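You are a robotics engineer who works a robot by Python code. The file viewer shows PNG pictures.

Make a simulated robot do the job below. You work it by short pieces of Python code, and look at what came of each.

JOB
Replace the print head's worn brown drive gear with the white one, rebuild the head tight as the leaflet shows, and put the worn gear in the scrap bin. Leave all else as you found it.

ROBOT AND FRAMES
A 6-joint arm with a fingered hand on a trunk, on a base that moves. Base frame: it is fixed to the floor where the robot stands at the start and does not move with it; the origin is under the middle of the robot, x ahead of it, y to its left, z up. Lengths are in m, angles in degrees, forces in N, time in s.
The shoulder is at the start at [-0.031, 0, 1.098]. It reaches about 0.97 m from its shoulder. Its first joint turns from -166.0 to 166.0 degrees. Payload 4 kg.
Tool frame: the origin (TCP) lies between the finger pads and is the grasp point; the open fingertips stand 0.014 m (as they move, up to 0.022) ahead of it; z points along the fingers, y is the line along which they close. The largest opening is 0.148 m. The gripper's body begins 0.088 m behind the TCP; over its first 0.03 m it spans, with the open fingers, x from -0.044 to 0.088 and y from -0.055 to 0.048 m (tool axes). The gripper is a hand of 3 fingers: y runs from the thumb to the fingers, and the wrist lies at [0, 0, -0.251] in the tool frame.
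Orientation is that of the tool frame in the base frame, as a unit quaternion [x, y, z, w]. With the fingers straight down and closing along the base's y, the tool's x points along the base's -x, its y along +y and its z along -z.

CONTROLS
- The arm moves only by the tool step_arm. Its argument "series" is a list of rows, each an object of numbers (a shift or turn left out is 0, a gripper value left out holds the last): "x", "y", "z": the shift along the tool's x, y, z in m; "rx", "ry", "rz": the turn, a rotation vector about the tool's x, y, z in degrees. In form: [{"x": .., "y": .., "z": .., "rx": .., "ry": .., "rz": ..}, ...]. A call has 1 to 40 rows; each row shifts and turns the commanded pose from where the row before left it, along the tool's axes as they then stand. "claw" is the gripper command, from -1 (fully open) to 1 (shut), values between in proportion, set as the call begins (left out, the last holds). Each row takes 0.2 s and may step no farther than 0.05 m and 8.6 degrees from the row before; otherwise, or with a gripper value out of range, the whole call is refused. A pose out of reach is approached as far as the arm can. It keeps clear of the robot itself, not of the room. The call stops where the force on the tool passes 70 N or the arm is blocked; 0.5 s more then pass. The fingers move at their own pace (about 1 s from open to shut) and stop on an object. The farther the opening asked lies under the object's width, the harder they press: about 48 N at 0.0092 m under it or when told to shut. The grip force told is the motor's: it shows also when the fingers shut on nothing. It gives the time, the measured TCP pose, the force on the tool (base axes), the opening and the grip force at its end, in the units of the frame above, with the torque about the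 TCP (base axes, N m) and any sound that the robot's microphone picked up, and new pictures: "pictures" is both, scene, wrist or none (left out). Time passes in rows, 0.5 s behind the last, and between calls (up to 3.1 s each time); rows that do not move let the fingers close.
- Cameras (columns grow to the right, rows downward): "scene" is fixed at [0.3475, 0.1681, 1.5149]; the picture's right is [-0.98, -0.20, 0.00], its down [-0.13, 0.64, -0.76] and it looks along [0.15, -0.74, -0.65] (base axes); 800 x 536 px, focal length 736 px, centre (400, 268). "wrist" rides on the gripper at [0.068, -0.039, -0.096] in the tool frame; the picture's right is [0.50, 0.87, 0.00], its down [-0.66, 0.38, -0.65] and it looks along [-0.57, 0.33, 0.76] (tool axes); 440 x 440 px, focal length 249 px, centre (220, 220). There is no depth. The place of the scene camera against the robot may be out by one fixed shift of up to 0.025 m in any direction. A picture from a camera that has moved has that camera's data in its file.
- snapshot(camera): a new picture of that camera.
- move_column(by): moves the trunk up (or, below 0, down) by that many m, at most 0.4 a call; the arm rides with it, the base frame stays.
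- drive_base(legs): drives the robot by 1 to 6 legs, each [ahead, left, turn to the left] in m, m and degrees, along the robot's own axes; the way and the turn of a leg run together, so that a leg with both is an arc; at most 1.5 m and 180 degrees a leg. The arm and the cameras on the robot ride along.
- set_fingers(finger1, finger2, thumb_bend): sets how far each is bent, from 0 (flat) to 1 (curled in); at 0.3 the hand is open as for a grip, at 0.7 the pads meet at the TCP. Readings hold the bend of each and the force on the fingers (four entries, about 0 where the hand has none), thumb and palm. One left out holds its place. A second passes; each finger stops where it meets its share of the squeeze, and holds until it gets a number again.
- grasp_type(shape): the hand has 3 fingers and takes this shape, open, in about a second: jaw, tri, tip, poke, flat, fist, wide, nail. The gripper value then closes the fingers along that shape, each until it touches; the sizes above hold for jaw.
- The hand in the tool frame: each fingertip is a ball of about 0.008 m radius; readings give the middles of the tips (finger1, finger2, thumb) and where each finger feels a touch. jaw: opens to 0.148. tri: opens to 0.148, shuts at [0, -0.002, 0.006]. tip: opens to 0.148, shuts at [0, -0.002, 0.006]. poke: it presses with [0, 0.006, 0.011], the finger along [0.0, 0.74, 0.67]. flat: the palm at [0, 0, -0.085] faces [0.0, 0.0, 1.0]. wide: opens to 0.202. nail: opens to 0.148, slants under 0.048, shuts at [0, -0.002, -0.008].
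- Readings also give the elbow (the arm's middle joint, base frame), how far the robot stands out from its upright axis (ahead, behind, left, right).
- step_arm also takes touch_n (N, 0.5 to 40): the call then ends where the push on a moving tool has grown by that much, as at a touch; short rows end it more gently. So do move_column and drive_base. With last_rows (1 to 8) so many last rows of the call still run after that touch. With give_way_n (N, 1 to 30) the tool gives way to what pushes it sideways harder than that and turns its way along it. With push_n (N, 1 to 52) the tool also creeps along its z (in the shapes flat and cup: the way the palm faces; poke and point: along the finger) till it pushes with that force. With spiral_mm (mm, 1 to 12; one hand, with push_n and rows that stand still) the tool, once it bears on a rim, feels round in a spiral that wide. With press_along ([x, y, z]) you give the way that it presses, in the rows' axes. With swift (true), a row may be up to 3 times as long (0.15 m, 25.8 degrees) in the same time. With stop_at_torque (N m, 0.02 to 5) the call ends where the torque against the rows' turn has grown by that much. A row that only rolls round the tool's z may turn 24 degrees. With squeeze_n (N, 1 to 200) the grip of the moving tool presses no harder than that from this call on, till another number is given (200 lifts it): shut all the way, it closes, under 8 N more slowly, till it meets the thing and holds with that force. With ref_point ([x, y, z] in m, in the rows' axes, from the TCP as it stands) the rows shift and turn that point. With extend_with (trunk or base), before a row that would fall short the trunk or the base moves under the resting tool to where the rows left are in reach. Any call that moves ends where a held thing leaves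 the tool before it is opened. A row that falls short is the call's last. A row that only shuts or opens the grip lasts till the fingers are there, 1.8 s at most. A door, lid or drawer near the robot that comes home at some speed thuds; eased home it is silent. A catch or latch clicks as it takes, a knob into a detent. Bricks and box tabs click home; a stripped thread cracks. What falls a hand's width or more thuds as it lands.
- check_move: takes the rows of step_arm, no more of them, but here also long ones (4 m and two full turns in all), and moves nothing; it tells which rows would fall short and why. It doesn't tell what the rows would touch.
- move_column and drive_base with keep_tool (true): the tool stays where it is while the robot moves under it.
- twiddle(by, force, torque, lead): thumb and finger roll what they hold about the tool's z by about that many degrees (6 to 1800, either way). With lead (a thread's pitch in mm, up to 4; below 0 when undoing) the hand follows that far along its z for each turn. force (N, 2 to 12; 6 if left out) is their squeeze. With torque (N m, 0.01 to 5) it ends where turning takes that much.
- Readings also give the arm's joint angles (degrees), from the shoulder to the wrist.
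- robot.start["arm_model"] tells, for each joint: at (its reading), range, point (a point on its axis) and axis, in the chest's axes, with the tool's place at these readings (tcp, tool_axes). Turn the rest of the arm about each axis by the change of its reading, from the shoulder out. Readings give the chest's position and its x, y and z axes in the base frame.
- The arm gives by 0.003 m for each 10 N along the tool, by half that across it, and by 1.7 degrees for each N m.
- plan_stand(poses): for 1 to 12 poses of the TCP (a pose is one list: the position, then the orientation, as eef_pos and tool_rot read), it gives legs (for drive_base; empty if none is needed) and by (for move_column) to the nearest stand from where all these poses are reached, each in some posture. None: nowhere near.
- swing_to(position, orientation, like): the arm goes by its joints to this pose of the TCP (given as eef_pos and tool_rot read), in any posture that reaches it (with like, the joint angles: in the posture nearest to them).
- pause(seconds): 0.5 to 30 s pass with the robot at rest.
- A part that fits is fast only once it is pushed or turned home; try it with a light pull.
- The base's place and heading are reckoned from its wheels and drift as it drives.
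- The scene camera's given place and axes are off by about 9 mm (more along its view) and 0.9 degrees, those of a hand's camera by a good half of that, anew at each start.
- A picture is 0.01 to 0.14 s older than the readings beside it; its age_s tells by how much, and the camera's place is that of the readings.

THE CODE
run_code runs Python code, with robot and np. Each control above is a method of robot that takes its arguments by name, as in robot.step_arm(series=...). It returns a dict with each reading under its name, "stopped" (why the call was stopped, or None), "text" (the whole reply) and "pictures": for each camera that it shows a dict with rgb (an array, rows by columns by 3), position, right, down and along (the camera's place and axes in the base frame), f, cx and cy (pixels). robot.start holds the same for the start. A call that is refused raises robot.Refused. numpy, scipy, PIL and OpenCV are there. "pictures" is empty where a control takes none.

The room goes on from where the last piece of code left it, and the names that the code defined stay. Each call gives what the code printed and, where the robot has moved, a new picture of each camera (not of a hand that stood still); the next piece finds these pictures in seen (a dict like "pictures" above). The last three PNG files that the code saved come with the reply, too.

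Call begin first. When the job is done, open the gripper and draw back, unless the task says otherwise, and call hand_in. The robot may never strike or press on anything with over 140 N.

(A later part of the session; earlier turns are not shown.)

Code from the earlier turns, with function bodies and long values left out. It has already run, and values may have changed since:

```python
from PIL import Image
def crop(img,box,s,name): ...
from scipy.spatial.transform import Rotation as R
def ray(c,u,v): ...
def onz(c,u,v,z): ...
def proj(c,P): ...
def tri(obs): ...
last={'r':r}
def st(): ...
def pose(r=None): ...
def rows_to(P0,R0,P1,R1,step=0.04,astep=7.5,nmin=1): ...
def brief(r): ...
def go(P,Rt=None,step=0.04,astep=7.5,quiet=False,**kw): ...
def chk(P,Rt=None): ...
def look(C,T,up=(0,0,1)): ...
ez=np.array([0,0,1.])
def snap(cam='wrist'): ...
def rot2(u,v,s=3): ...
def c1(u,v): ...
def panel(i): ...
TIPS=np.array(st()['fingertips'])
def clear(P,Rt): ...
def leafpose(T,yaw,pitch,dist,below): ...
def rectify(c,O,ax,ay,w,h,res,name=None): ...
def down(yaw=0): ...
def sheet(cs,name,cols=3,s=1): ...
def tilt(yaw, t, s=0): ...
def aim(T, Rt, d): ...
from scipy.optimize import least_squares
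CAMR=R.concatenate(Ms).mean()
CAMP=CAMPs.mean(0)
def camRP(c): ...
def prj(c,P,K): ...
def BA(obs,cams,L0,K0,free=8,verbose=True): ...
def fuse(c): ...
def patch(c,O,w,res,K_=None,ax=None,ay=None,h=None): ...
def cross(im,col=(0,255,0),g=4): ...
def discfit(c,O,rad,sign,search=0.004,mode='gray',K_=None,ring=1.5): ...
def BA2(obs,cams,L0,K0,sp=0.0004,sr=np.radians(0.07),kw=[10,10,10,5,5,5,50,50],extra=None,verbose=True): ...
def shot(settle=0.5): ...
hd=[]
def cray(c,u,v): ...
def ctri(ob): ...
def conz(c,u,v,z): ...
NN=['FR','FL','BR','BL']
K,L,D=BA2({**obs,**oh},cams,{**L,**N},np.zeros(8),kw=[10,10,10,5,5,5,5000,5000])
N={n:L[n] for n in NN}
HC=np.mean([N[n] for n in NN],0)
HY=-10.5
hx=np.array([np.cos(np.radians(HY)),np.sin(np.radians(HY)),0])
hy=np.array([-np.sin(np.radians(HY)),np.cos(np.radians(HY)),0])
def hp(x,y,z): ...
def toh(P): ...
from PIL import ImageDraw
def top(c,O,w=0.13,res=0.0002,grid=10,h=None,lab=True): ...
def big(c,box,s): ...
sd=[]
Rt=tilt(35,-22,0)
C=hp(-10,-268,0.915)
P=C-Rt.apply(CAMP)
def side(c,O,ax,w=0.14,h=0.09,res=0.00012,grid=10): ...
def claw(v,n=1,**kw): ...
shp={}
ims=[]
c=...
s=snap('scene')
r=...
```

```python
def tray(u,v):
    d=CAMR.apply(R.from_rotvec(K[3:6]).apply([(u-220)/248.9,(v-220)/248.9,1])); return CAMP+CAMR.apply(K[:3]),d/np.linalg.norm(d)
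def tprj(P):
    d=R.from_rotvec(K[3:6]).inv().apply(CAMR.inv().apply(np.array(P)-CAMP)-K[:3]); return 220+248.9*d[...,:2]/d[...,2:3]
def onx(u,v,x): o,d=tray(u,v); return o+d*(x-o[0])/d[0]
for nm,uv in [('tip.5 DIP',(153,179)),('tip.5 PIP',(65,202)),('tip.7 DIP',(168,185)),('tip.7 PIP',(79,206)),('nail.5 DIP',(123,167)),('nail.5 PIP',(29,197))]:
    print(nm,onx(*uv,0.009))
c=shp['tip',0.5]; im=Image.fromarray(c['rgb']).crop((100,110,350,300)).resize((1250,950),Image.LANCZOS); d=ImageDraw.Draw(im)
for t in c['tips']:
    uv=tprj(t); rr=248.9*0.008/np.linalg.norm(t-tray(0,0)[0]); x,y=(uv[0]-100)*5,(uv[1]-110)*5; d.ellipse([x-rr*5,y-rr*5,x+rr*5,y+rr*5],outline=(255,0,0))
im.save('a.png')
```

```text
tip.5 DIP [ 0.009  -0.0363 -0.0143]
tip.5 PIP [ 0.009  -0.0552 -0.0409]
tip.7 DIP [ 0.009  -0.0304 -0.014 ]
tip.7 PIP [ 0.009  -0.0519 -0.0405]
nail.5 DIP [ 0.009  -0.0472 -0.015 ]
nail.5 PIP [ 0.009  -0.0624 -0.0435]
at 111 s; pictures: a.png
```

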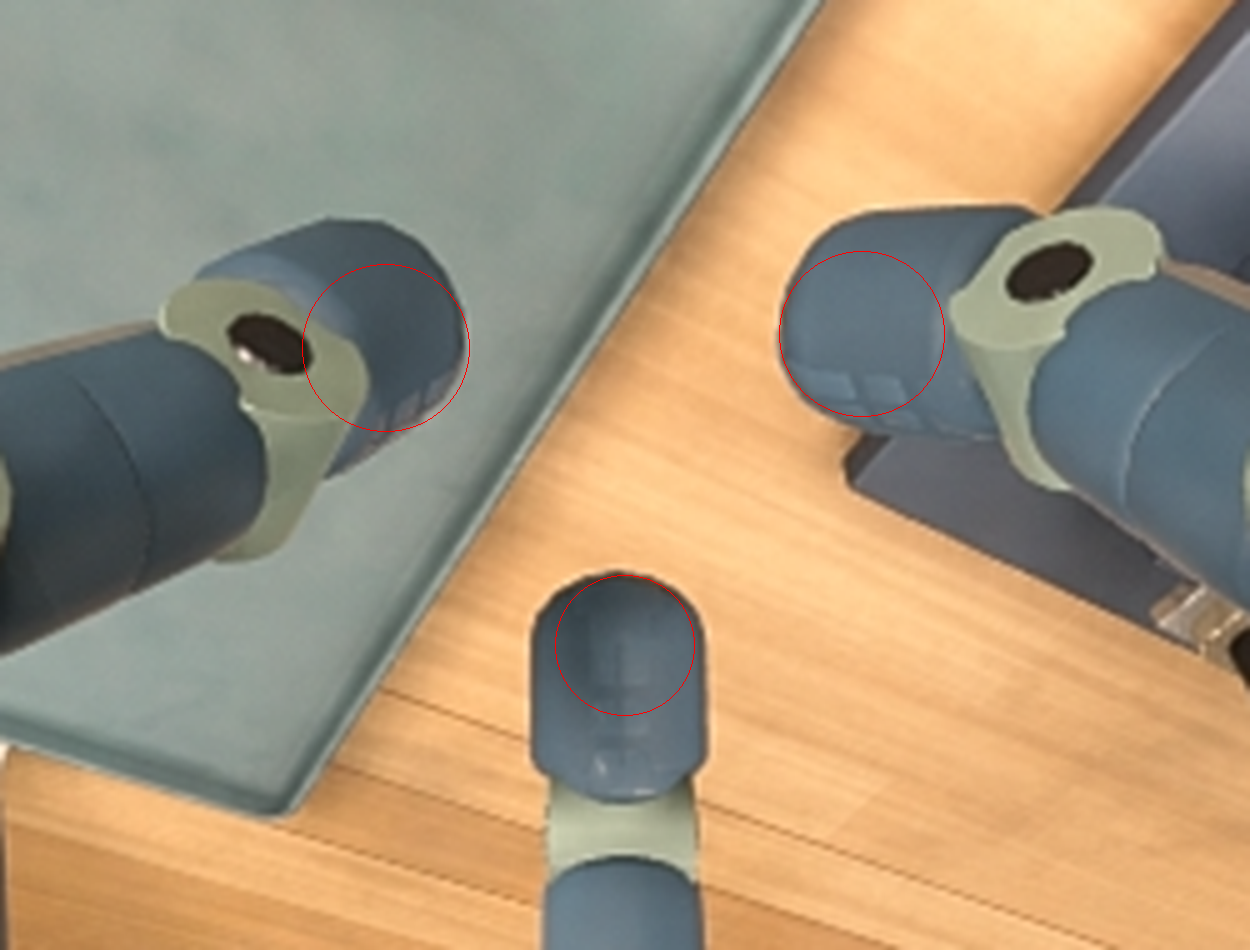

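```python
import time
def opening(w): return 1-w/0.0735
def hdown(a): return down(HY+a)
cur={}
def meas(settle=0.5):
    c=shot(settle); cur['c']=c; return c
def gof(P,Rt=None,step=0.04,astep=7.5,c=None,**kw):
    # move from the fused pose reading
    c=c or meas(); Rt=c['R'] if Rt is None else Rt
    rows=rows_to(c['P'],c['R'],np.array(P,float),Rt,step,astep)
    while rows:
        r=robot.step_arm(series=rows[:40],**kw); last['r']=r; rows=rows[40:]
        if r['stopped']: break
    return r
def err(c,P,Rt): return (c['P']-P)*1000,np.degrees((c['R']*Rt.inv()).as_rotvec())
def exact(P,Rt,n=3,tol=0.5,**kw):
    c=meas()
    for i in range(n):
        e,a=err(c,P,Rt)
        if np.linalg.norm(e)<tol and np.linalg.norm(a)<0.25: break
        r=gof(P,Rt,c=c,**kw); c=meas()
        if r['stopped']: print('STOP',r['stopped']); break
    print('err mm',*err(c,P,Rt)); return c
t0=time.time()
claw(opening(0.036),3,squeeze_n=200)
Rt=hdown(10); P=N['BR']+[0,0,0.03]
go(P+[0,0,0.03],Rt,quiet=True); c=exact(P,Rt)
print(time.time()-t0, st()['opening'])
for n in NN:
    o=discfit(c,N[n],0.0022,-1,search=0.003)
    if o: print(n,(o[1]-N[n])*1000,o[2])
```

```text
err mm [ 0.8509  0.5537 -0.9312] [ 0.1201 -0.3127 -0.3627]
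12.258660554885864 0.0354
FR [0.8863 0.2125 0.    ] 98.74798
BR [0.7406 0.2605 0.    ] 74.668846
BL [0.9805 0.3766 0.    ] 77.47626
at 117 s; pictures: scene, wrist
```

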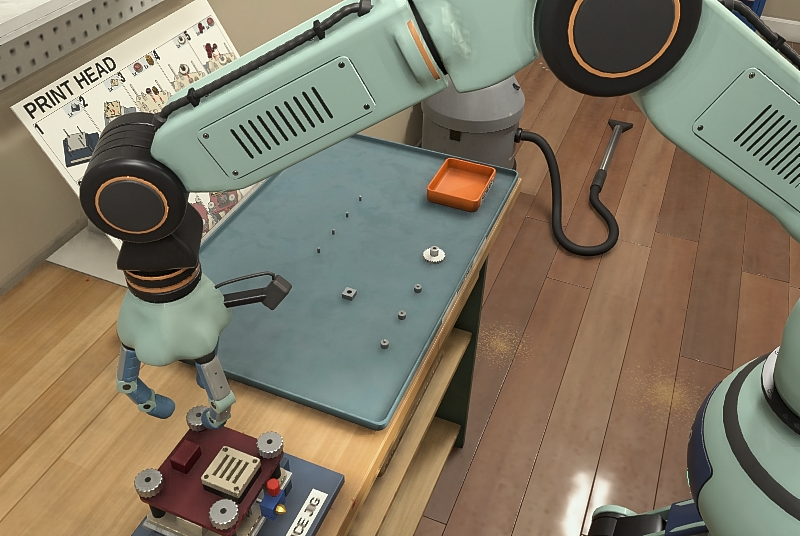

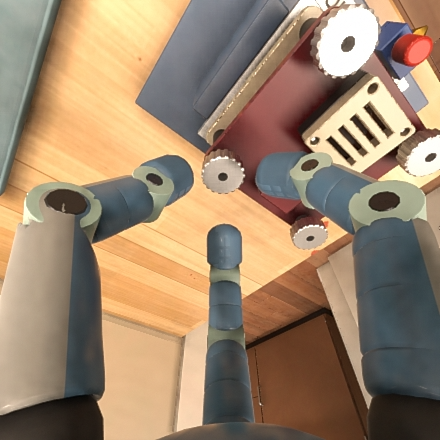

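```python
def setpose(c,P,Rt):
    c=dict(c); M=(Rt*CAMR).as_matrix(); c.update(right=M[:,0],down=M[:,1],along=M[:,2],position=P+Rt.apply(CAMP),P=P,R=Rt); return c
def vloc(c,marks,minsc=40,verbose=False):
    # marks: list of (point, radius, sign)
    ob=[]
    for m in marks:
        o=discfit(c,m[0],m[1],m[2],search=0.002,mode=m[3] if len(m)>3 else 'gray')
        if o and o[2]>minsc: ob.append((m[0],o[0]))
    if not ob: return c
    Ps=np.array([o[0] for o in ob]); uv=np.array([o[1] for o in ob])
    def f(x):
        cc=setpose(c,c['P']+x[:3],R.from_rotvec(x[3:])*c['R'])
        return np.r_[((prj(cc,Ps,K)-uv)/0.15).ravel(),x[:3]/0.0004,x[3:]/np.radians(0.07)]
    s=least_squares(f,np.zeros(6),x_scale=1e-3,loss='soft_l1',f_scale=2); x=s.x
    if verbose: print('vloc',len(ob),x[:3]*1000,np.degrees(x[3:]),'res',np.abs(s.fun[:2*len(ob)]).max()*0.15)
    cc=setpose(c,c['P']+x[:3],R.from_rotvec(x[3:])*c['R']); cc['nv']=len(ob); return cc
NM=[(N[n],0.0022,-1) for n in NN]
def nudge(d,Rt=None,n=1,rot=(0,0,0),**kw):
    Rt=Rt or pose()[1]; v=Rt.inv().apply(np.array(d,float))/n; a=Rt.inv().apply(np.array(rot,float))/n
    r=robot.step_arm(series=[dict(x=float(v[0]),y=float(v[1]),z=float(v[2]),rx=float(a[0]),ry=float(a[1]),rz=float(a[2]))]*n,**kw); last['r']=r; return r
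c=vloc(meas(),NM,verbose=True); print(err(c,P,Rt))
for d in [(0,0,0),(0.0005,0,0),(0.0005,0,0),(-0.001,0,0),(0,0.0005,0),(0,0.0005,0),(0,-0.001,0),(0,0,0),(0,0,0.001)]:
    nudge(d); c0=meas(); c=vloc(c0,NM); print(d,'read',err(c0,P,Rt)[0],'vis',*err(c,P,Rt),c['J'])
```

```text
vloc 3 [-0.715  -0.0686 -0.3142] [-0.0081  0.0269  0.0005] res 0.12081262350298516
(array([ 0.2388,  0.4874, -1.2425]), array([ 0.114 , -0.2896, -0.3614]))
(0, 0, 0) read [ 0.9522  0.5544 -0.98  ] vis [ 0.1637  0.3999 -1.0684] [ 0.0961 -0.2837 -0.3589] [-26.3, 40.1, 0.0, 69.7, -4.4, 62.0, -71.4]
(0.0005, 0, 0) read [ 0.5712  1.8741 -0.3785] vis [ 1.261   0.6314 -0.1559] [ 0.0763 -0.3395 -0.3259] [-26.3, 40.2, 0.0, 69.4, -4.4, 62.3, -71.4]
(0.0005, 0, 0) read [ 0.5712  1.8741 -0.3285] vis [ 1.2105  0.5885 -0.0854] [ 0.0732 -0.3407 -0.3238] [-26.3, 40.2, 0.0, 69.4, -4.4, 62.3, -71.4]
(-0.001, 0, 0) read [ 0.7011  1.1576 -0.2435] vis [ 0.4326  0.4176 -0.2778] [ 0.1019 -0.3481 -0.3458] [-26.3, 40.0, 0.0, 69.6, -4.4, 62.1, -71.4]
(0, 0.0005, 0) read [0.4964 1.4127 0.3691] vis [ 0.2758  1.3984 -0.155 ] [ 0.0842 -0.2946 -0.2924] [-26.4, 40.1, 0.0, 69.6, -4.4, 62.1, -71.3]
(0, 0.0005, 0) read [0.4964 1.4127 0.4191] vis [ 0.1795  1.2995 -0.0031] [ 0.0699 -0.2943 -0.2988] [-26.4, 40.1, 0.0, 69.6, -4.4, 62.1, -71.3]
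(0, -0.001, 0) read [0.4964 1.4127 0.4191] vis [ 0.347   1.4218 -0.2349] [ 0.0877 -0.2959 -0.2904] [-26.4, 40.1, 0.0, 69.6, -4.4, 62.1, -71.3]
(0, 0, 0) read [0.4964 1.4127 0.4191] vis [ 0.2719  1.3799 -0.1374] [ 0.0813 -0.2945 -0.2903] [-26.4, 40.1, 0.0, 69.6, -4.4, 62.1, -71.3]
(0, 0, 0.001) read [1.6874 1.5457 0.3359] vis [1.002  1.6003 0.5962] [ 0.0505 -0.2846 -0.3259] [-26.4, 40.1, 0.0, 69.3, -4.4, 62.3, -71.3]
at 126 s; pictures: scene, wrist
```

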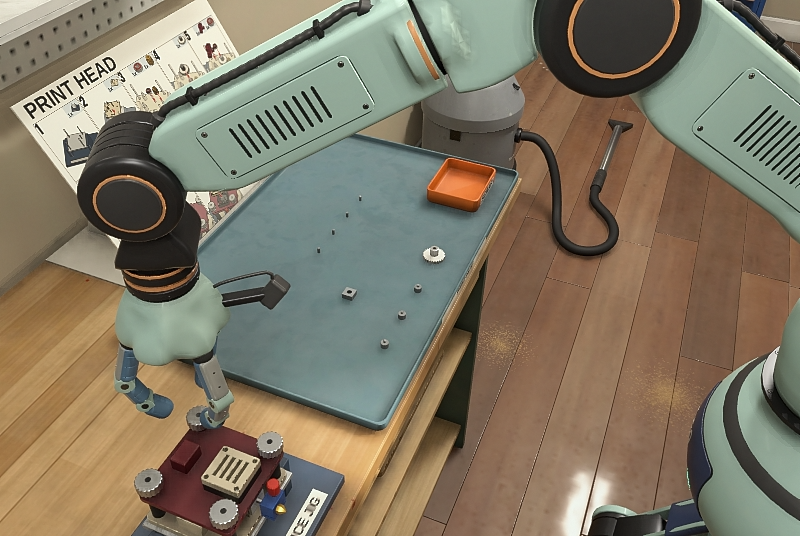

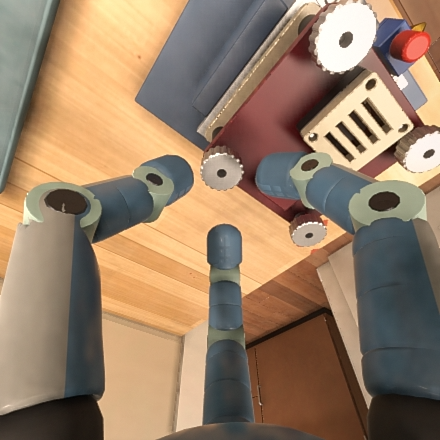

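```python
def vexact(P,Rt,marks,n=4,tol=0.6,w=(1,1,0.5),quiet=False,**kw):
    c=vloc(meas(),marks)
    for i in range(n):
        e,a=err(c,P,Rt)
        if np.linalg.norm(e*w)<tol and np.linalg.norm(a)<0.6: break
        r=gof(P,Rt,c=c,**kw); c=vloc(meas(),marks)
        if r['stopped']: print('STOP',r['stopped']); break
    cur['c']=c
    if not quiet: print('err mm',*err(c,P,Rt),'nv',c.get('nv'))
    return c
P=N['BR']+[0,0,0.0015]
c=vloc(meas(),NM); r=gof(P,Rt,c=c,step=0.005,touch_n=5); brief(r)
c=vexact(P,Rt,NM,touch_n=5)
print(st()['finger forces'],st()['mean force'])
```

```text
t 127.6 pos [0.6233, -0.2499, 0.9128] F [0.2, -0.6, 0.3] T [0.0, 0.03, -0.04] open 0.0354 grip 0.0 stop None
err mm [-0.2774 -0.3965 -0.564 ] [ 0.0562 -0.1145  0.1167] nv 3
[0.1, 0.0, 0.0, 0.0, 0.1, 0.0] [-0.15, 0.06, 0.29]
at 129 s; pictures: scene, wrist
```

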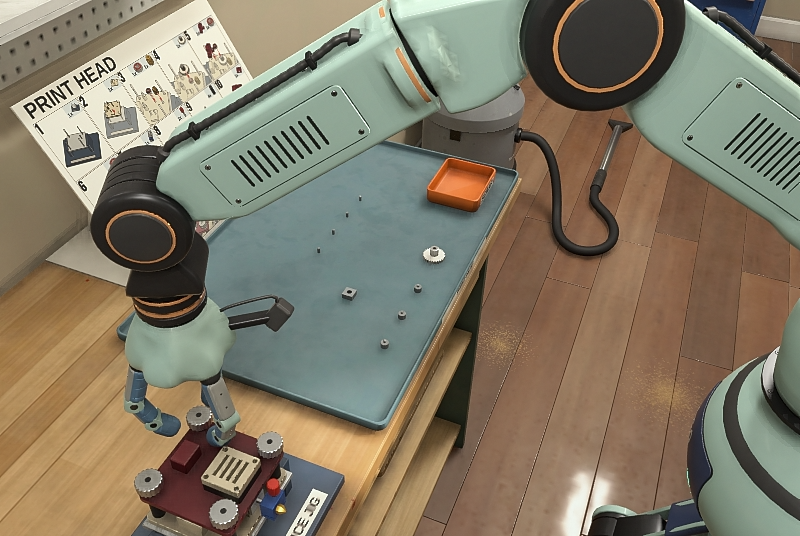

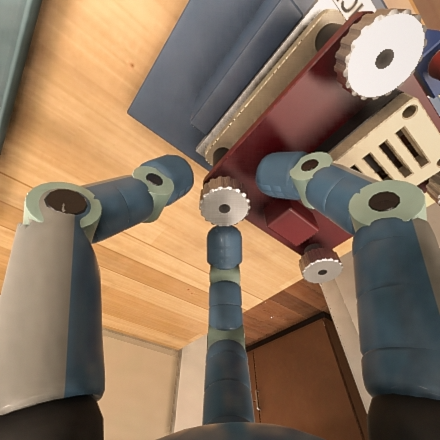

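```python
cA=cur['c']
r=claw(1,4,squeeze_n=30); print(r['text'])
cB=meas()
for i in range(8):
    r=robot.step_arm(series=[dict(rz=-1.0),{},{}]); last['r']=r
    print(r['wrist_torque'],r.get('mean force'),r['joint angles'][-1],r['opening'],r['grasp_force'],r['finger forces'],r['stopped'])
cC=meas()
sheet([patch(c,N['BR'],0.04,0.0001) for c in (cA,cB,cC)],'a.png')
```

```text
time: 130.6
eef_pos: [0.6262, -0.2493, 0.9112]
tool_rot: [0.003, 1.0, 0.001, 0.002]
ft_force: [2.0, -0.6, -0.2]
mean force: [0.75, -0.13, 0.1]
wrist_torque: [0.02, -0.06, 0.05]
opening: 0.019
grasp_force: 29.4
shape: tip
bend: [0.65, 0.66, 0.65]
finger forces: [26.8, 26.6, 0.0, 0.0, 29.3, 0.0]
fingertips: [[0.0141, 0.0097, 0.0047], [-0.0139, 0.0081, 0.0062], [0.0006, -0.0164, 0.005]]
touch: [[0.0116, 0.0065, 0.0047], [-0.0097, 0.0056, 0.0059], [0.0, -0.0124, 0.0049]]
joint angles: [-26.0, 42.1, 0.0, 71.0, -4.6, 58.7, -71.9]
elbow: [0.325, -0.3434, 1.307]
joints allow a turn about the tool's z of: [240.0, -100.0]
trunk travel left (down, up): [-0.249, 0.068]
robot x, y, heading: [0.052, -0.4226, -10.5]
stands out: [0.593, 0.293, 0.362, 0.26]
chest position: [-0.0105, -0.4075, 1.1023]
chest axes: [[0.972, -0.1765, -0.1552], [0.1786, 0.9839, 0.0], [0.1527, -0.0277, 0.9879]]
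[-0.02, -0.03, -0.05] [3.06, -1.24, -0.06] -72.8 0.0192 29.8 [27.1, 27.1, 0.0, 0.1, 29.9, 0.1] None
[0.03, -0.05, -0.14] [3.18, 0.24, -0.14] -73.6 0.0192 30.0 [27.5, 27.0, 0.0, 0.0, 29.7, 0.0] None
[-0.02, -0.02, -0.12] [3.31, 0.17, -1.78] -74.8 0.0192 30.1 [28.0, 26.9, 0.0, 0.0, 29.7, 0.0] None
[-0.04, -0.02, -0.05] [9.6, -5.51, -0.09] -75.8 0.0178 29.7 [0.1, 25.0, 0.1, 0.1, 32.5, 0.0] None
[-0.02, -0.02, -0.08] [15.47, -9.25, 0.48] -76.8 0.0182 30.4 [23.8, 26.0, 0.0, 0.0, 33.7, 0.1] None
[-0.05, 0.0, -0.08] [15.79, -9.62, 0.32] -78.1 0.0182 29.9 [22.8, 26.5, 0.0, 0.0, 33.7, 0.1] None
[-0.04, -0.02, -0.07] [15.49, -8.98, 0.2] -78.8 0.0182 30.3 [22.4, 27.1, 0.0, 0.0, 33.5, 0.0] None
[-0.01, -0.02, -0.12] [14.6, -9.32, -0.13] -80.0 0.0183 30.3 [21.8, 26.6, 0.1, 0.1, 32.7, 0.1] None
at 138 s; pictures: scene, wrist, a.png
```

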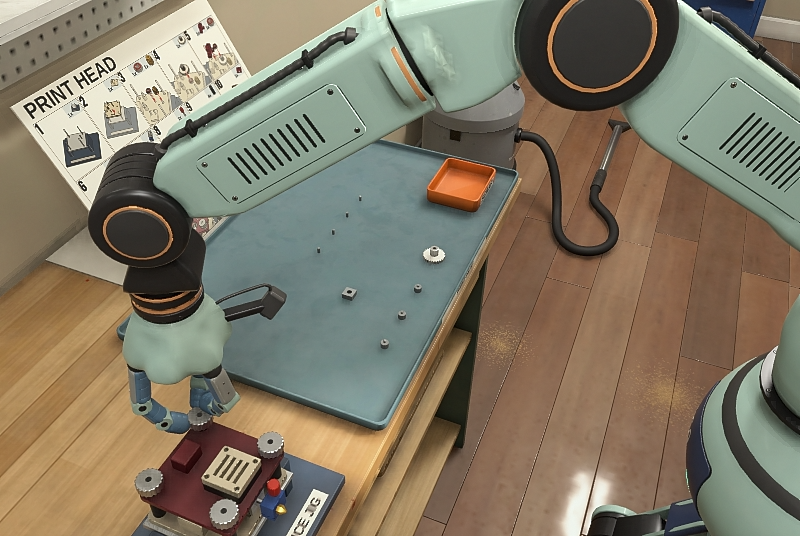

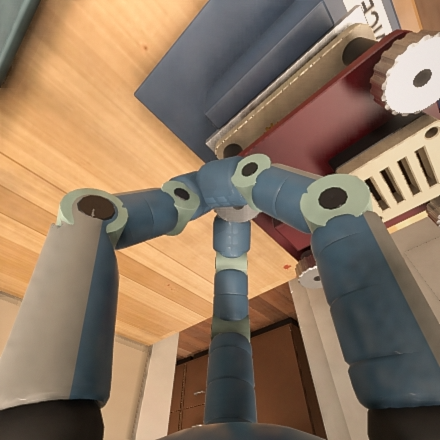

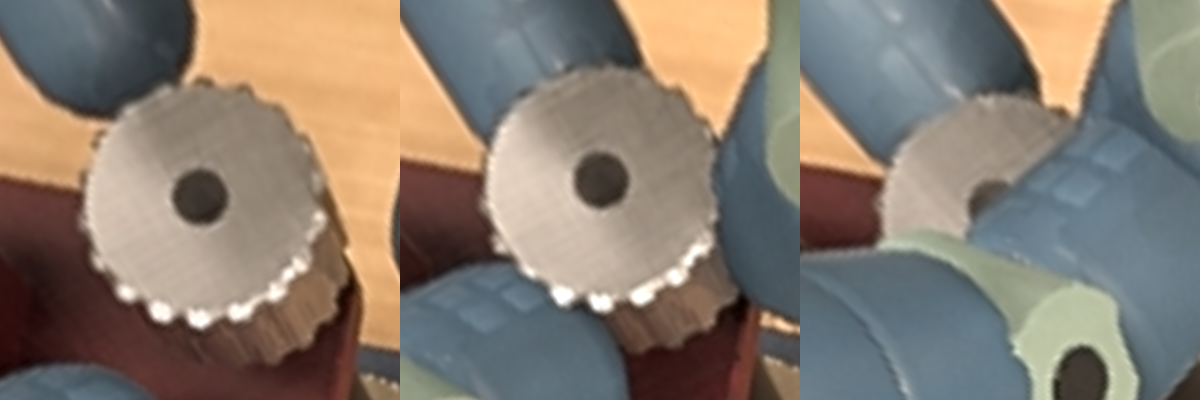

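```python
print(st()['text'])
r=claw(opening(0.036),4); print(r['text'])
c=vloc(meas(),NM,verbose=True)
sheet([patch(x,N['BR'],0.04,0.0001) for x in (cA,c)],'a.png',cols=2)
```

```text
time: 137.7
eef_pos: [0.6294, -0.2519, 0.9114]
tool_rot: [-0.067, 0.998, 0.0, 0.004]
ft_force: [13.5, -10.4, -1.5]
mean force: [13.58, -10.22, -0.32]
wrist_torque: [-0.02, -0.01, -0.1]
opening: 0.0183
grasp_force: 29.7
shape: tip
bend: [0.74, 0.67, 0.65]
finger forces: [22.0, 26.4, 0.0, 0.0, 32.8, 0.1]
fingertips: [[0.0092, -0.0113, -0.0031], [-0.0106, 0.0096, 0.0044], [-0.0002, -0.0116, 0.0029]]
touch: [[0.0069, -0.0085, 0.0048], [-0.0059, 0.009, 0.005], [0.0015, -0.0083, 0.0032]]
joint angles: [-25.7, 42.2, 0.0, 70.5, -4.7, 58.8, -80.0]
elbow: [0.3222, -0.346, 1.3052]
trunk travel left (down, up): [-0.249, 0.068]
robot x, y, heading: [0.052, -0.4227, -10.5]
stands out: [0.597, 0.292, 0.361, 0.26]
chest position: [-0.0091, -0.4072, 1.1016]
chest axes: [[0.9718, -0.1764, -0.1565], [0.1787, 0.9839, 0.0006], [0.1539, -0.0285, 0.9877]]
time: 139.8
eef_pos: [0.6291, -0.2519, 0.9134]
tool_rot: [-0.067, 0.998, 0.0, 0.004]
ft_force: [-0.1, -0.2, 0.4]
mean force: [5.14, -5.51, 3.11]
wrist_torque: [-0.03, -0.01, -0.01]
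opening: 0.0383
grasp_force: 0.0
shape: tip
bend: [0.59, 0.6, 0.6]
finger forces: [0.0, 0.1, 0.0, 0.0, 0.0, 0.1]
fingertips: [[0.0233, 0.0151, 0.0056], [-0.0226, 0.0128, 0.0056], [0.0, -0.0262, 0.0055]]
joint angles: [-25.7, 42.3, 0.0, 70.3, -4.6, 59.0, -80.1]
elbow: [0.3226, -0.347, 1.3066]
joints allow a turn about the tool's z of: [250.0, -90.0]
trunk travel left (down, up): [-0.249, 0.068]
robot x, y, heading: [0.052, -0.4226, -10.5]
stands out: [0.595, 0.293, 0.362, 0.26]
chest position: [-0.0109, -0.4075, 1.101]
chest axes: [[0.9721, -0.1763, -0.1549], [0.1784, 0.984, -0.0002], [0.1524, -0.0275, 0.9879]]
vloc 2 [ 1.5937  1.025  -0.4043] [ 0.0462 -0.1071  0.5772] res 0.4888829360924092
at 140 s; pictures: scene, wrist, a.png
```

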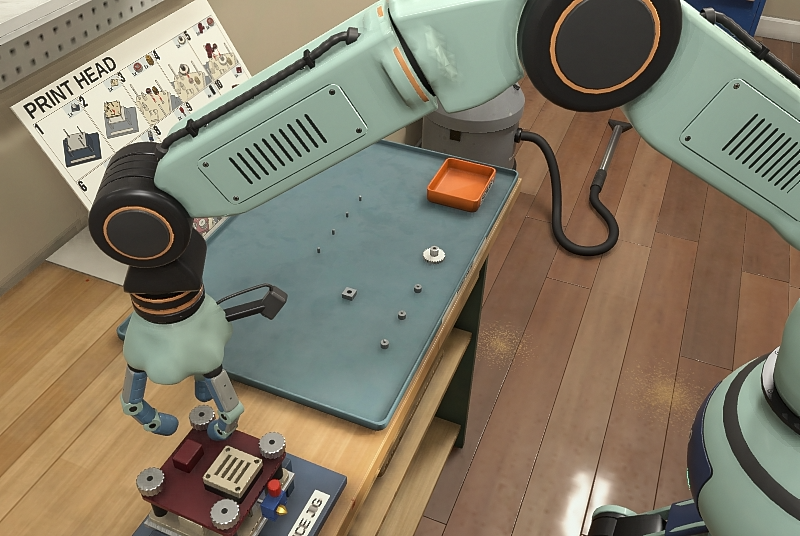

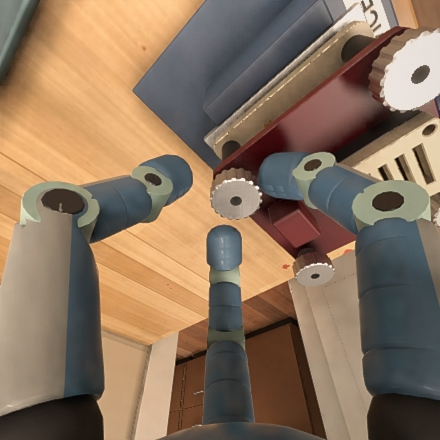

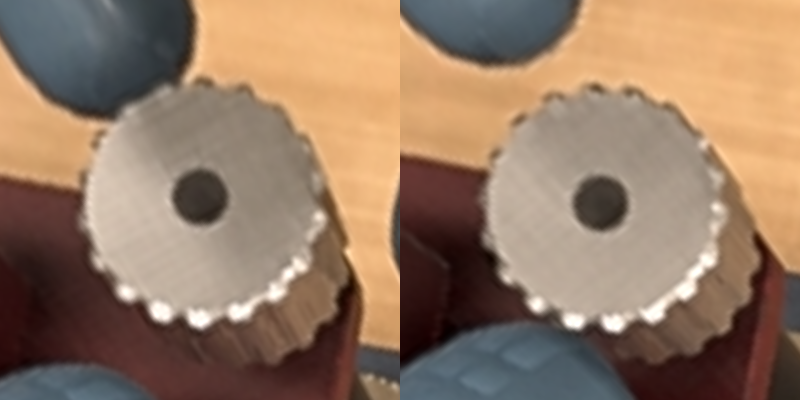

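```python
def survey(views,T,marks0,zmin_ok=0.935):
    cs=[]
    for yaw,t,d in views:
        Rt=tilt(yaw,t,0); P=aim(T,Rt,d)
        zmin=(P+Rt.apply(np.array(st()['fingertips'])))[:,2].min()
        if zmin<zmin_ok: print('low',zmin); continue
        go(P,Rt,quiet=True); cs.append(meas())
    return cs
def fitsquare(cs,search=0.005,z=0.912,names=NN):
    global HC,HY,hx,hy,N,NM
    off=dict(FR=(-40,-40),FL=(-40,40),BR=(40,-40),BL=(40,40))
    pts=[];q=[]
    for c in cs:
        for n in names:
            o=discfit(c,N[n],0.0022,-1,search=search)
            if o and o[2]>55: pts.append(o[1][:2]); q.append(np.array(off[n])/1000); print(n,np.round((o[1]-N[n])[:2]*1000,1),end=' ')
        print()
    pts=np.array(pts);q=np.array(q)
    def f(x):
        a=x[2];M=np.array([[np.cos(a),-np.sin(a)],[np.sin(a),np.cos(a)]]); return (q@M.T+x[:2]-pts).ravel()*1000
    x=least_squares(f,[HC[0],HC[1],np.radians(HY)],loss='soft_l1',f_scale=0.5,x_scale=1e-3).x
    sethead(x[0],x[1],np.degrees(x[2]))
def sethead(x,y,a):
    global HC,HY,hx,hy,N,NM
    HC=np.array([x,y,0.912]);HY=a
    hx=np.array([np.cos(np.radians(HY)),np.sin(np.radians(HY)),0]); hy=np.array([-np.sin(np.radians(HY)),np.cos(np.radians(HY)),0])
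    N={n:hp(*OFF[n],0.912) for n in NN}; NM=[(N[n],0.0022,-1) for n in NN]
    print('head',HC,HY)
OFF=dict(FR=(-40,-40),FL=(-40,40),BR=(40,-40),BL=(40,40))
HC0=HC.copy();HY0=HY
nudge([0,0,0.04],n=4)
r=claw(-1,5)
cs=survey([(10,10,0.2),(-45,10,0.2),(-110,10,0.2)],hp(0,0,0.895),NM)
fitsquare(cs)
```

```text
FR [-2.1 -0.3] FL [-0.9 -0.4] BR [-2.3 -1.8] BL [-1. -2.] 
FR [-2.2  0.1] FL [-0.9 -0.1] BR [-2.6 -1. ] BL [-1.3 -1.4] 
FR [-1.7  0.2] FL [-0.4  0.2] BR [-1.7 -1.4] BL [-0.4 -1.2] 
head [ 0.591  -0.2031  0.912 ] -11.451832550344957
at 150 s; pictures: scene, wrist
```

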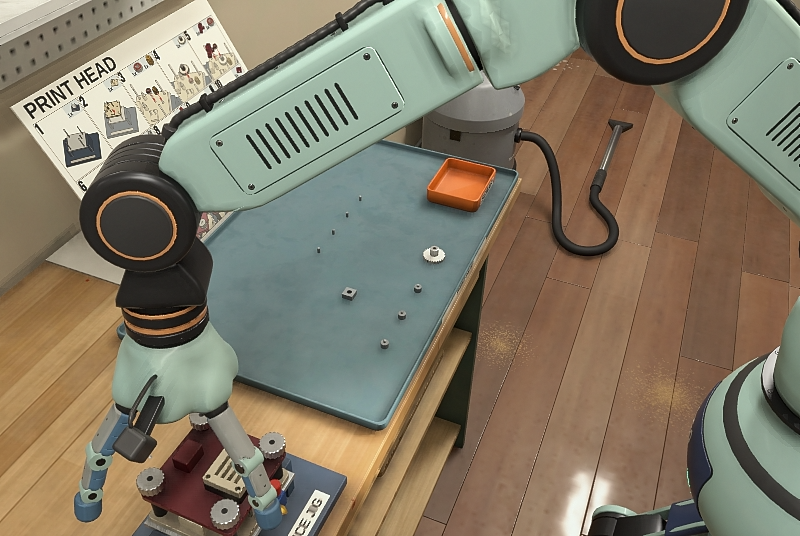

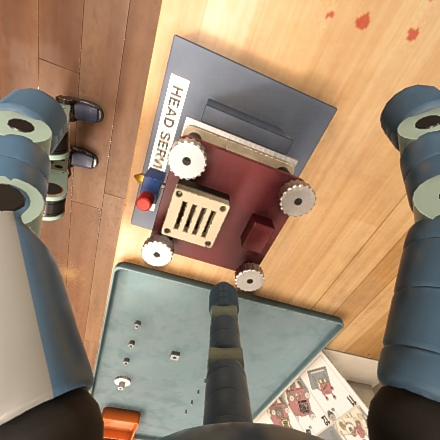

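```python
def at_nut(n,a,dz=0.0015,w=0.034,marks=None):
    marks=NM if marks is None else marks
    Rt=hdown(a); P=N[n]+[0,0,dz]
    if pose()[0][2]<0.955: go(np.r_[pose()[0][:2],0.96],quiet=True)
    claw(opening(w),3)
    go(np.r_[P[:2],0.96],Rt,quiet=True)
    c=vexact(P+[0,0,0.02],Rt,marks,tol=1.0,quiet=True)
    r=gof(P,Rt,c=c,step=0.005,touch_n=4)
    if r['stopped']: brief(r); return None
    return vexact(P,Rt,marks,touch_n=4)
cA=at_nut('BR',10)
r=robot.twiddle(by=-60,force=8); last['r']=r; print(r['text'])
cB=vloc(meas(),NM,verbose=True)
sheet([patch(x,N['BR'],0.04,0.0001) for x in (cA,cB)],'a.png',cols=2)
```

```text
err mm [-0.0759 -0.4639 -0.1608] [ 0.0829  0.0871 -0.0607] nv 3
time: 170.1
eef_pos: [0.6215, -0.2517, 0.9171]
tool_rot: [-0.489, 0.872, 0.003, 0.002]
ft_force: [-1.4, 0.1, 5.9]
mean force: [-0.92, -0.11, 3.43]
wrist_torque: [0.11, -0.01, -0.01]
opening: 0.0295
grasp_force: 0.1
shape: tip
bend: [0.62, 0.63, 0.62]
finger forces: [0.0, 0.0, 0.0, 0.0, 0.0, 0.1]
fingertips: [[0.0199, 0.0105, 0.0063], [-0.0183, 0.0116, 0.0045], [-0.0002, -0.0224, 0.0057]]
joint angles: [-25.9, 41.3, 0.0, 71.5, -4.1, 59.1, -131.2]
elbow: [0.3207, -0.3442, 1.3099]
trunk travel left (down, up): [-0.249, 0.068]
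robot x, y, heading: [0.052, -0.4226, -10.5]
stands out: [0.599, 0.293, 0.362, 0.26]
chest position: [-0.0112, -0.4078, 1.101]
chest axes: [[0.9721, -0.1764, -0.1546], [0.1786, 0.9839, 0.0002], [0.1521, -0.0278, 0.988]]
fingers rolled: -60.0
strokes: 1
vloc 3 [ 0.0407  0.2846 -0.0888] [-0.026  -0.0326  0.0053] res 0.0983368108828131
at 171 s; pictures: scene, wrist, a.png
```

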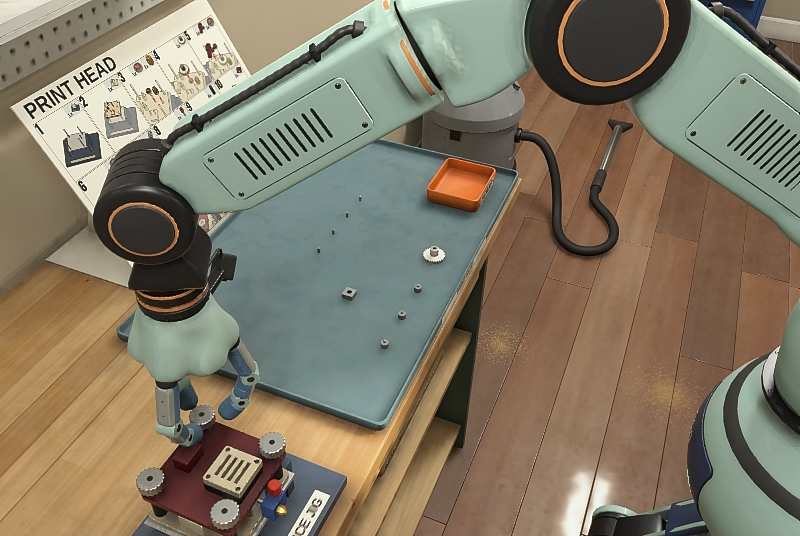

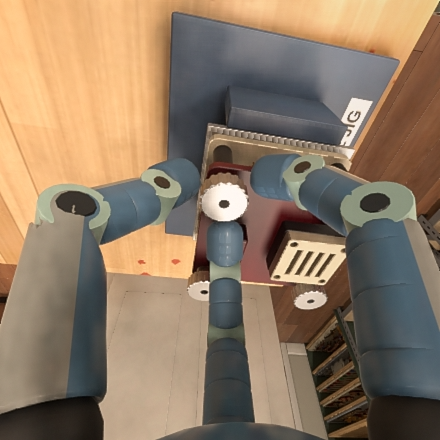

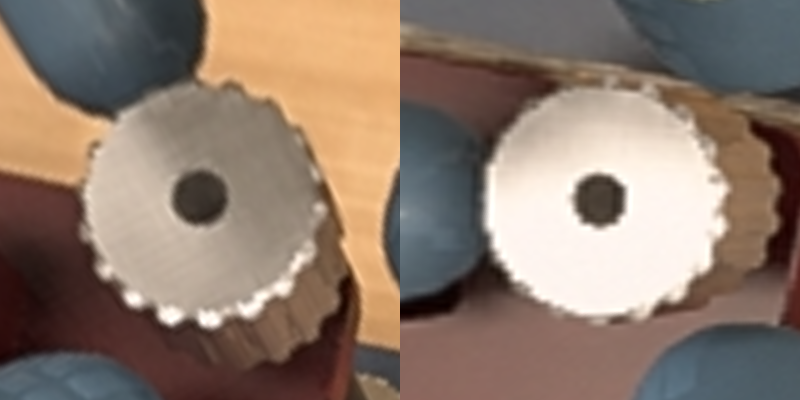

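```python
brief(nudge([0,0,0.012],n=2))
def sd_box(P,c,h):
    q=np.abs(P-np.array(c))-np.array(h); return np.linalg.norm(np.maximum(q,0),axis=-1)+np.minimum(q.max(-1),0)
def sd_cyl(P,x,y,r,z0,z1):
    q=np.stack([np.hypot(P[...,0]-x,P[...,1]-y)-r,np.abs(P[...,2]-(z0+z1)/2)-(z1-z0)/2],-1); return np.linalg.norm(np.maximum(q,0),axis=-1)+np.minimum(q.max(-1),0)
def box(x0,x1,y0,y1,z0,z1): return lambda P: sd_box(P,[(x0+x1)/2,(y0+y1)/2,(z0+z1)/2],[(x1-x0)/2,(y1-y0)/2,(z1-z0)/2])
def cyl(x,y,r,z0,z1): return lambda P: sd_cyl(P,x,y,r,z0,z1)
def fing(x,y,z,a,w):
    # sample balls (head frame, mm) of the three fingers in shape tip
    rho=w/2+8; pr=[(rho,6,8),(rho+11.5-0.15*(rho-20),-14,10),(52.5+0.47*(rho-20),-41,11)]
    S=[np.array(pr[0])*(1-t)+np.array(pr[1])*t for t in np.linspace(0,1,9)]+[np.array(pr[1])*(1-t)+np.array(pr[2])*t for t in np.linspace(0.2,1,5)]
    S=np.array(S); out=[]
    for az in (a+150,a+30,a-90):
        out.append(np.c_[x+S[:,0]*np.cos(np.radians(az)),y+S[:,0]*np.sin(np.radians(az)),z-S[:,1],S[:,2]])
    return np.array(out)
def clearance(x,y,z,a,w,obst):
    F=fing(x,y,z,a,w); return min((float((f(F[...,:3])-F[...,3]).min()),n) for n,f in obst.items())
OB=dict(handle=box(21.5,36.5,-12,12,893,908),fan=box(-42,-2,-20,20,893,910.5),cover=box(-48,48,-48,48,888,893),pin=cyl(-60,0,5,890,903))
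for n in NN:
    ob=dict(OB); ob.update({m:cyl(*OFF[m],12,902,922) for m in NN if m!=n})
    for z in (914.5,920):
        print(n,z,[(a,round(clearance(*OFF[n],z,a,29,ob)[0],1)) for a in range(-60,60,5) if clearance(*OFF[n],z,a,29,ob)[0]>0])
```

```text
t 171.3 pos [0.6223, -0.2501, 0.9269] F [-0.6, -1.3, 0.8] T [-0.01, -0.01, -0.03] open 0.0294 grip 0.0 stop None
FR 914.5 [(-30, 1.3), (-25, 3.0), (-20, 4.8), (-15, 5.3), (-10, 3.2), (-5, 1.3)]
FR 920 [(-35, 0.3), (-30, 1.9), (-25, 3.6), (-20, 5.2), (-15, 6.6), (-10, 4.8), (-5, 3.1), (0, 1.4)]
FL 914.5 [(-55, 1.3), (-50, 3.2), (-45, 5.3), (-40, 4.8), (-35, 3.0), (-30, 1.3)]
FL 920 [(-60, 1.4), (-55, 3.1), (-50, 4.8), (-45, 6.6), (-40, 5.2), (-35, 3.6), (-30, 1.9), (-25, 0.3)]
BR 914.5 [(-25, 0.6), (-20, 1.7), (-15, 3.0), (-10, 4.5), (-5, 6.2), (0, 7.5), (5, 7.5), (10, 7.5), (15, 7.5), (20, 7.5), (25, 7.5), (30, 7.5), (35, 7.1), (40, 5.0), (45, 3.0), (50, 1.1)]
BR 920 [(-60, 0.9), (-55, 0.3), (-50, 0.4), (-45, 0.7), (-40, 1.1), (-35, 1.7), (-30, 2.4), (-25, 3.3), (-20, 4.3), (-15, 5.5), (-10, 6.8), (-5, 8.2), (0, 9.8), (5, 11.5), (10, 13.0), (15, 13.0), (20, 13.0), (25, 11.9), (30, 10.1), (35, 8.2), (40, 6.4), (45, 4.7), (50, 3.2), (55, 1.8)]
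BL 914.5 [(-60, 7.5), (-55, 6.2), (-50, 4.5), (-45, 3.0), (-40, 1.7), (-35, 0.6), (10, 1.1), (15, 3.0), (20, 5.0), (25, 7.1), (30, 7.5), (35, 7.5), (40, 7.5), (45, 7.5), (50, 7.5), (55, 7.5)]
BL 920 [(-60, 9.8), (-55, 8.2), (-50, 6.8), (-45, 5.5), (-40, 4.3), (-35, 3.3), (-30, 2.4), (-25, 1.7), (-20, 1.1), (-15, 0.7), (-10, 0.4), (-5, 0.3), (0, 0.9), (5, 1.8), (10, 3.2), (15, 4.7), (20, 6.4), (25, 8.2), (30, 10.1), (35, 11.9), (40, 13.0), (45, 13.0), (50, 13.0), (55, 11.5)]
at 171 s; pictures: scene, wrist
```

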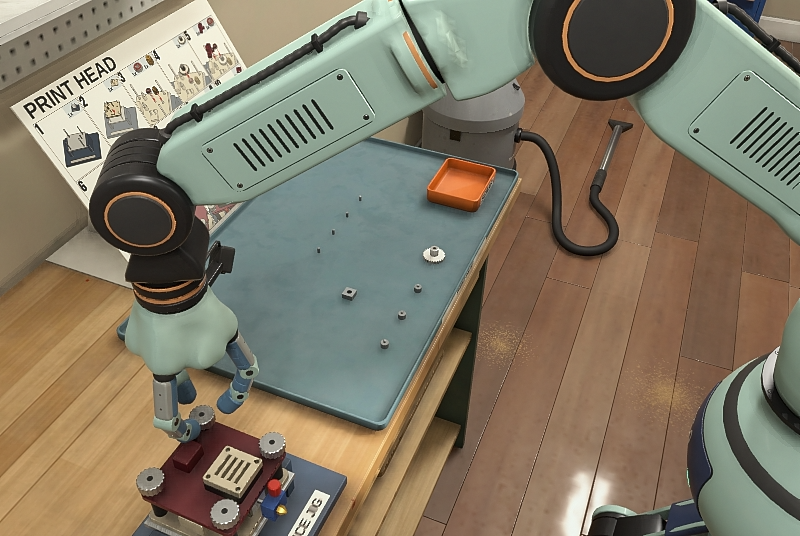

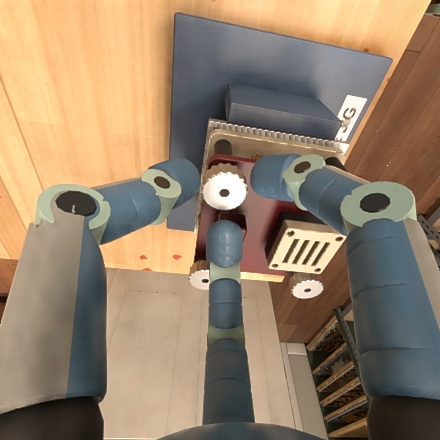

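```python
def nutz(c,n,z0,span=0.003):
    best=None
    for z in np.arange(z0-span,z0+span+1e-6,0.001):
        O=np.r_[N[n][:2],z]; o=discfit(c,O,0.0022,-1,search=0.0015)
        if o and (best is None or o[2]>best[2]): best=o
    if best is None: return None
    o,d=cray(c,*best[0]); t=((N[n]-o)[:2]@d[:2])/(d[:2]@d[:2]); Pp=o+t*d
    return Pp[2],1000*np.linalg.norm((Pp-N[n])[:2]),best[2]
def others(n): return [(np.r_[N[m][:2],NZ[m]],0.0022,-1) for m in NN if m!=n and NZ.get(m)]
NZ={n:0.912 for n in NN}
def rolls(ang,st_=15):
    n=int(np.ceil(abs(ang)/st_)); return [dict(rz=ang/n)]*n
def stroke(ang,sq=7,w=0.029,dz=0,back=True,st_=15,**kw):
    # ang: about tool z (negative undoes)
    r=robot.step_arm(series=[{}]+rolls(ang,st_),claw=1.0,squeeze_n=sq,**kw); last['r']=r
    r2=r
    if back:
        r2=robot.step_arm(series=[{}]+rolls(-ang,20)+([dict(z=-dz)] if dz else []),claw=opening(w)); last['r']=r2
    return r,r2
def sline(r): return 'F%s Tz%.2f op%.4f ff%s J7 %.1f %s'%(r['ft_force'],r['wrist_torque'][2],r['opening'],[r['finger forces'][i] for i in (0,1,4)],r['joint angles'][-1],r['stopped'] or '')
c=at_nut('BR',-15,dz=0.002,w=0.032,marks=others('BR')); print(nutz(c,'BR',0.912))
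t0=time.time()
for i in range(6):
    r,r2=stroke(-60); print(sline(r),'|',r2['eef_pos'],r2['ft_force'],r2['opening'])
    if r['stopped'] or np.linalg.norm(r['ft_force'])>8: break
c=vloc(meas(),others('BR'),verbose=True); print(nutz(c,'BR',0.913),err(c,N['BR']+[0,0,0.002],hdown(-15)),time.time()-t0)
```

```text
err mm [0.0502 0.4068 0.6085] [-0.0166  0.4083 -0.2635] nv None
(np.float64(0.9123223834156619), np.float64(0.8676973502317901), np.float32(58.382637))
F[0.5, 1.2, 0.4] Tz-0.03 op0.0191 ff[5.0, 4.2, 4.6] J7 -105.7  | [0.6231, -0.2505, 0.9142] [-0.3, -0.3, -0.1] 0.0287
F[2.7, 1.5, 1.1] Tz-0.06 op0.0190 ff[6.4, 6.2, 7.1] J7 -106.1  | [0.6226, -0.2507, 0.9154] [-0.7, -0.4, 0.4] 0.0285
F[0.9, -1.4, 0.1] Tz-0.03 op0.0182 ff[4.6, 4.5, 5.3] J7 -105.7  | [0.6225, -0.2504, 0.9134] [0.4, 0.0, 0.7] 0.0281
F[0.6, -0.2, -1.9] Tz0.00 op0.0185 ff[6.0, 6.1, 6.9] J7 -105.5  | [0.6236, -0.251, 0.9141] [-0.4, -0.6, 0.0] 0.0302
F[-0.1, 1.3, 0.0] Tz0.00 op0.0187 ff[7.5, 6.3, 6.5] J7 -106.2  | [0.6223, -0.25, 0.9151] [0.2, -0.7, 0.4] 0.0291
F[0.5, 0.4, 0.4] Tz-0.03 op0.0204 ff[6.8, 5.5, 7.7] J7 -105.6  | [0.6221, -0.2514, 0.9139] [0.2, 0.7, 0.5] 0.0281
(np.float64(0.9132541676756575), np.float64(0.1021580436233256), np.float32(59.59237)) (array([-0.1796, -0.9314, -0.0725]), array([ 0.1512,  0.3166, -0.0846])) 146.7859013080597
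at 206 s; pictures: scene, wrist
```

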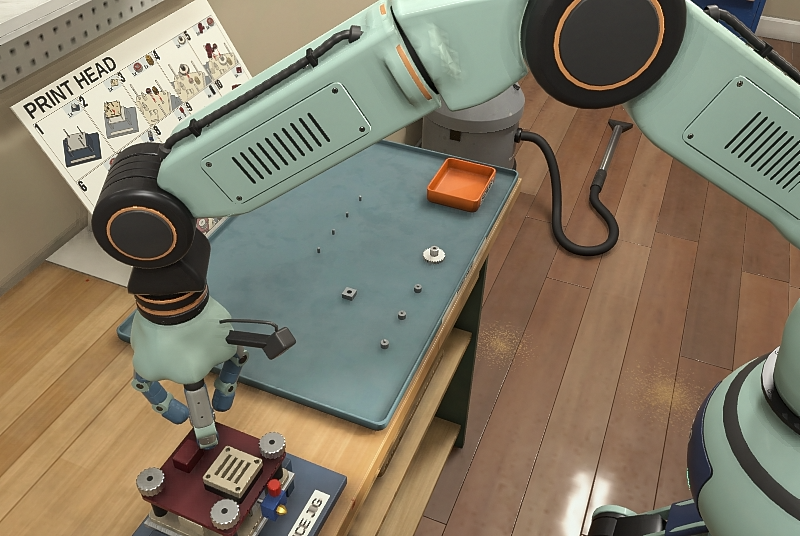

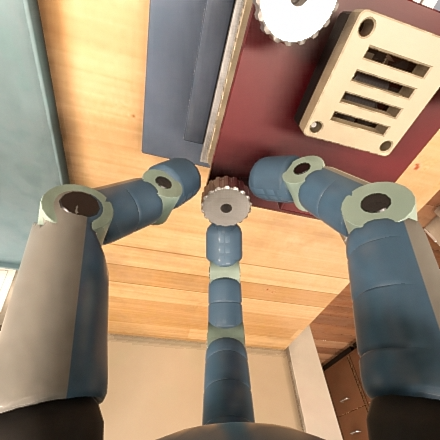

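```python
def hp0(x,y,z):
    a=np.radians(HY0); return np.array([HC0[0]+(x*np.cos(a)-y*np.sin(a))/1000,HC0[1]+(x*np.sin(a)+y*np.cos(a))/1000,z])
def toh0(P):
    a=np.radians(HY0); d=P-HC0; return np.array([1000*(d[0]*np.cos(a)+d[1]*np.sin(a)),1000*(-d[0]*np.sin(a)+d[1]*np.cos(a)),P[2]])
hdv=[vloc(c,[(hp0(*OFF[n],0.912),0.0022,-1) for n in NN]) for c in hd]
GH=[]
for x,y in [(-6,16),(-6,-16),(-38,16),(-38,-16)]:
    ob=[]
    for c in hdv:
        o=discfit(c,hp0(x,y,0.910),0.002,-1,search=0.002)
        if o and o[2]>40: ob.append((c,*o[0]))
    Pp,e=ctri(ob); print(toh0(Pp),e); GH.append(toh0(Pp))
def others(n): return [(np.r_[N[m][:2],NZ[m]],0.0022,-1) for m in NN if m!=n and NZ.get(m)]+[(hp(*g),0.002,-1) for g in GH]
c=vloc(cur['c'],others('BR'),verbose=True); print(nutz(c,'BR',0.913))
```

```text
[-6.1158 15.9959  0.9108] [0.2, 0.1, 0.0, 0.1, 0.1, 0.1]
[ -6.1548 -15.9598   0.9109] [0.1, 0.0, 0.0, 0.1, 0.1, 0.1]
[-38.1432  15.9006   0.9108] [0.0, 0.1, 0.1, 0.1, 0.0, 0.1]
[-38.1544 -15.9807   0.9109] [0.1, 0.0, 0.1, 0.0, 0.1, 0.2]
vloc 3 [-0.4067 -0.0545 -0.0733] [-0.012   0.0362 -0.0632] res 0.22763389995589023
(np.float64(0.9126603100666325), np.float64(0.1361756603557599), np.float32(57.343647))
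at 206 s; pictures: none, as the robot has not moved
```

```python
t0=time.time()
nudge([0,0,0.02],n=2)
claw(opening(0.004),2,squeeze_n=7)
go(N['BR']+[0,0,0.022],hdown(-120),quiet=True,astep=8.4)
c=vexact(N['BR']+[0,0,0.022],hdown(-120),others('BR'))
print(c['J'],c['tips'],st()['opening'])
r=nudge([0,0,-0.010],n=10,touch_n=2); print(r['text']); print(time.time()-t0)
```

```text
err mm [ 0.4329  0.2021 -0.2291] [-0.1639  0.3065 -0.0332] nv 5
[-26.1, 40.5, 0.0, 70.1, -4.5, 61.8, 59.2] [[ 0.0074  0.0053  0.0059]
 [-0.0094  0.0052  0.0061]
 [ 0.0002 -0.0104  0.0065]] 0.0044
time: 214.6
eef_pos: [0.6241, -0.25, 0.9277]
tool_rot: [0.911, 0.412, -0.003, 0.0]
ft_force: [0.0, 0.0, -0.7]
wrist_torque: [0.01, -0.01, 0.0]
opening: 0.0044
grasp_force: 0.0
shape: tip
bend: [0.69, 0.69, 0.69]
finger forces: [0.5, 0.0, 0.0, 0.0, 0.0, 0.0]
fingertips: [[0.0074, 0.0053, 0.0059], [-0.0094, 0.0052, 0.0061], [0.0002, -0.0104, 0.0065]]
touch: [[0.007, 0.0039, 0.015], -, -]
joint angles: [-26.2, 40.9, 0.0, 70.4, -4.5, 61.1, 59.3]
elbow: [0.3173, -0.3447, 1.3137]
joints allow a turn about the tool's z of: [110.0, -230.0]
trunk travel left (down, up): [-0.249, 0.068]
robot x, y, heading: [0.052, -0.4226, -10.5]
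stands out: [0.591, 0.293, 0.378, 0.26]
chest position: [-0.0109, -0.4077, 1.101]
chest axes: [[0.9721, -0.1765, -0.1549], [0.1786, 0.9839, 0.0], [0.1524, -0.0277, 0.9879]]
stopped in row 8: the force on the tool changed by as much as was asked; the commanded pose now lies on the row's line, as far along as the tool got
17.65131974220276
at 215 s; pictures: scene, wrist
```

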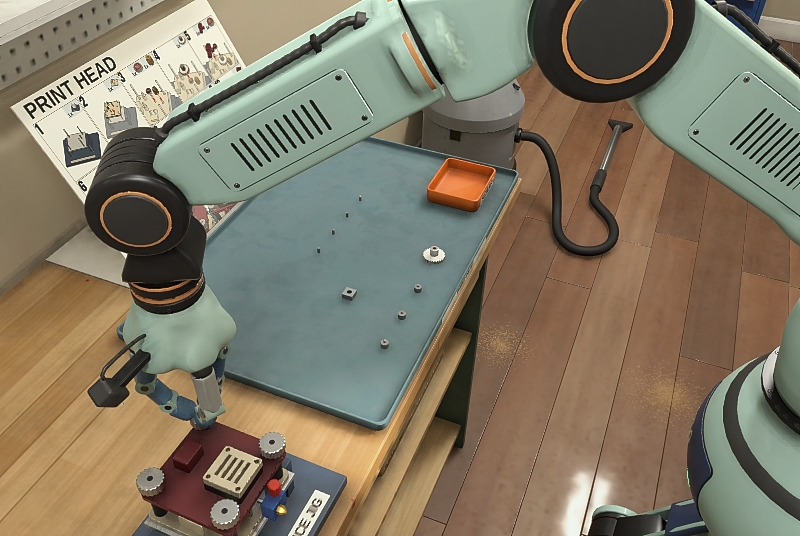

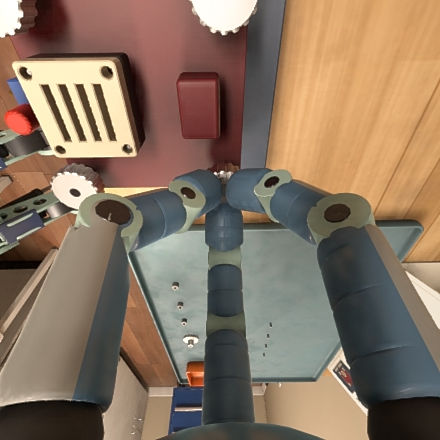

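```python
t0=time.time()
r=robot.step_arm(series=[{},{},{}],push_n=5); last['r']=r; print(sline(r),r['eef_pos'],r.get('touch'))
r=robot.step_arm(series=rolls(-220,20),push_n=5); last['r']=r; print(r['text']); print(time.time()-t0)
nudge([0,0,0.012],n=2); claw(opening(0.03),2)
c=vloc(meas(),others('BR'),verbose=True); print(nutz(c,'BR',0.913)); print(time.time()-t0)
```

```text
F[-1.2, -0.3, 4.0] Tz-0.02 op0.0053 ff[2.5, 0.7, 1.6] J7 59.3  [0.6241, -0.2499, 0.9274] [[0.0071, 0.0038, 0.0153], [-0.006, 0.0059, 0.0147], [-0.0003, -0.0114, 0.015]]
time: 218.4
eef_pos: [0.6238, -0.2504, 0.9278]
tool_rot: [-0.698, 0.716, -0.002, 0.001]
ft_force: [-0.3, -0.2, 6.2]
wrist_torque: [0.0, 0.03, -0.03]
opening: 0.004
grasp_force: 0.1
shape: tip
bend: [0.69, 0.69, 0.69]
finger forces: [2.0, 1.1, 0.1, 0.0, 3.2, 0.0]
fingertips: [[0.0095, 0.0044, 0.006], [-0.0094, 0.0052, 0.0061], [0.0002, -0.0104, 0.0065]]
touch: [[0.0069, 0.005, 0.015], [-0.0064, 0.0048, 0.0149], [0.0018, -0.0109, 0.0148]]
joint angles: [-26.2, 40.6, 0.0, 71.0, -4.6, 60.4, -160.7]
elbow: [0.3168, -0.3447, 1.3155]
joints allow a turn about the tool's z of: [330.0, -10.0]
trunk travel left (down, up): [-0.249, 0.068]
robot x, y, heading: [0.052, -0.4226, -10.5]
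stands out: [0.605, 0.294, 0.362, 0.26]
chest position: [-0.0113, -0.4078, 1.101]
chest axes: [[0.9721, -0.1764, -0.1544], [0.1786, 0.9839, 0.0002], [0.1519, -0.0278, 0.988]]
25.083985805511475
vloc 5 [-0.0525 -0.5355  0.4634] [-0.0028  0.0336  0.0179] res 0.14099272453083245
(np.float64(0.9131384234541513), np.float64(0.029395038015975056), np.float32(134.49747))
31.530823945999146
at 221 s; pictures: scene, wrist
```

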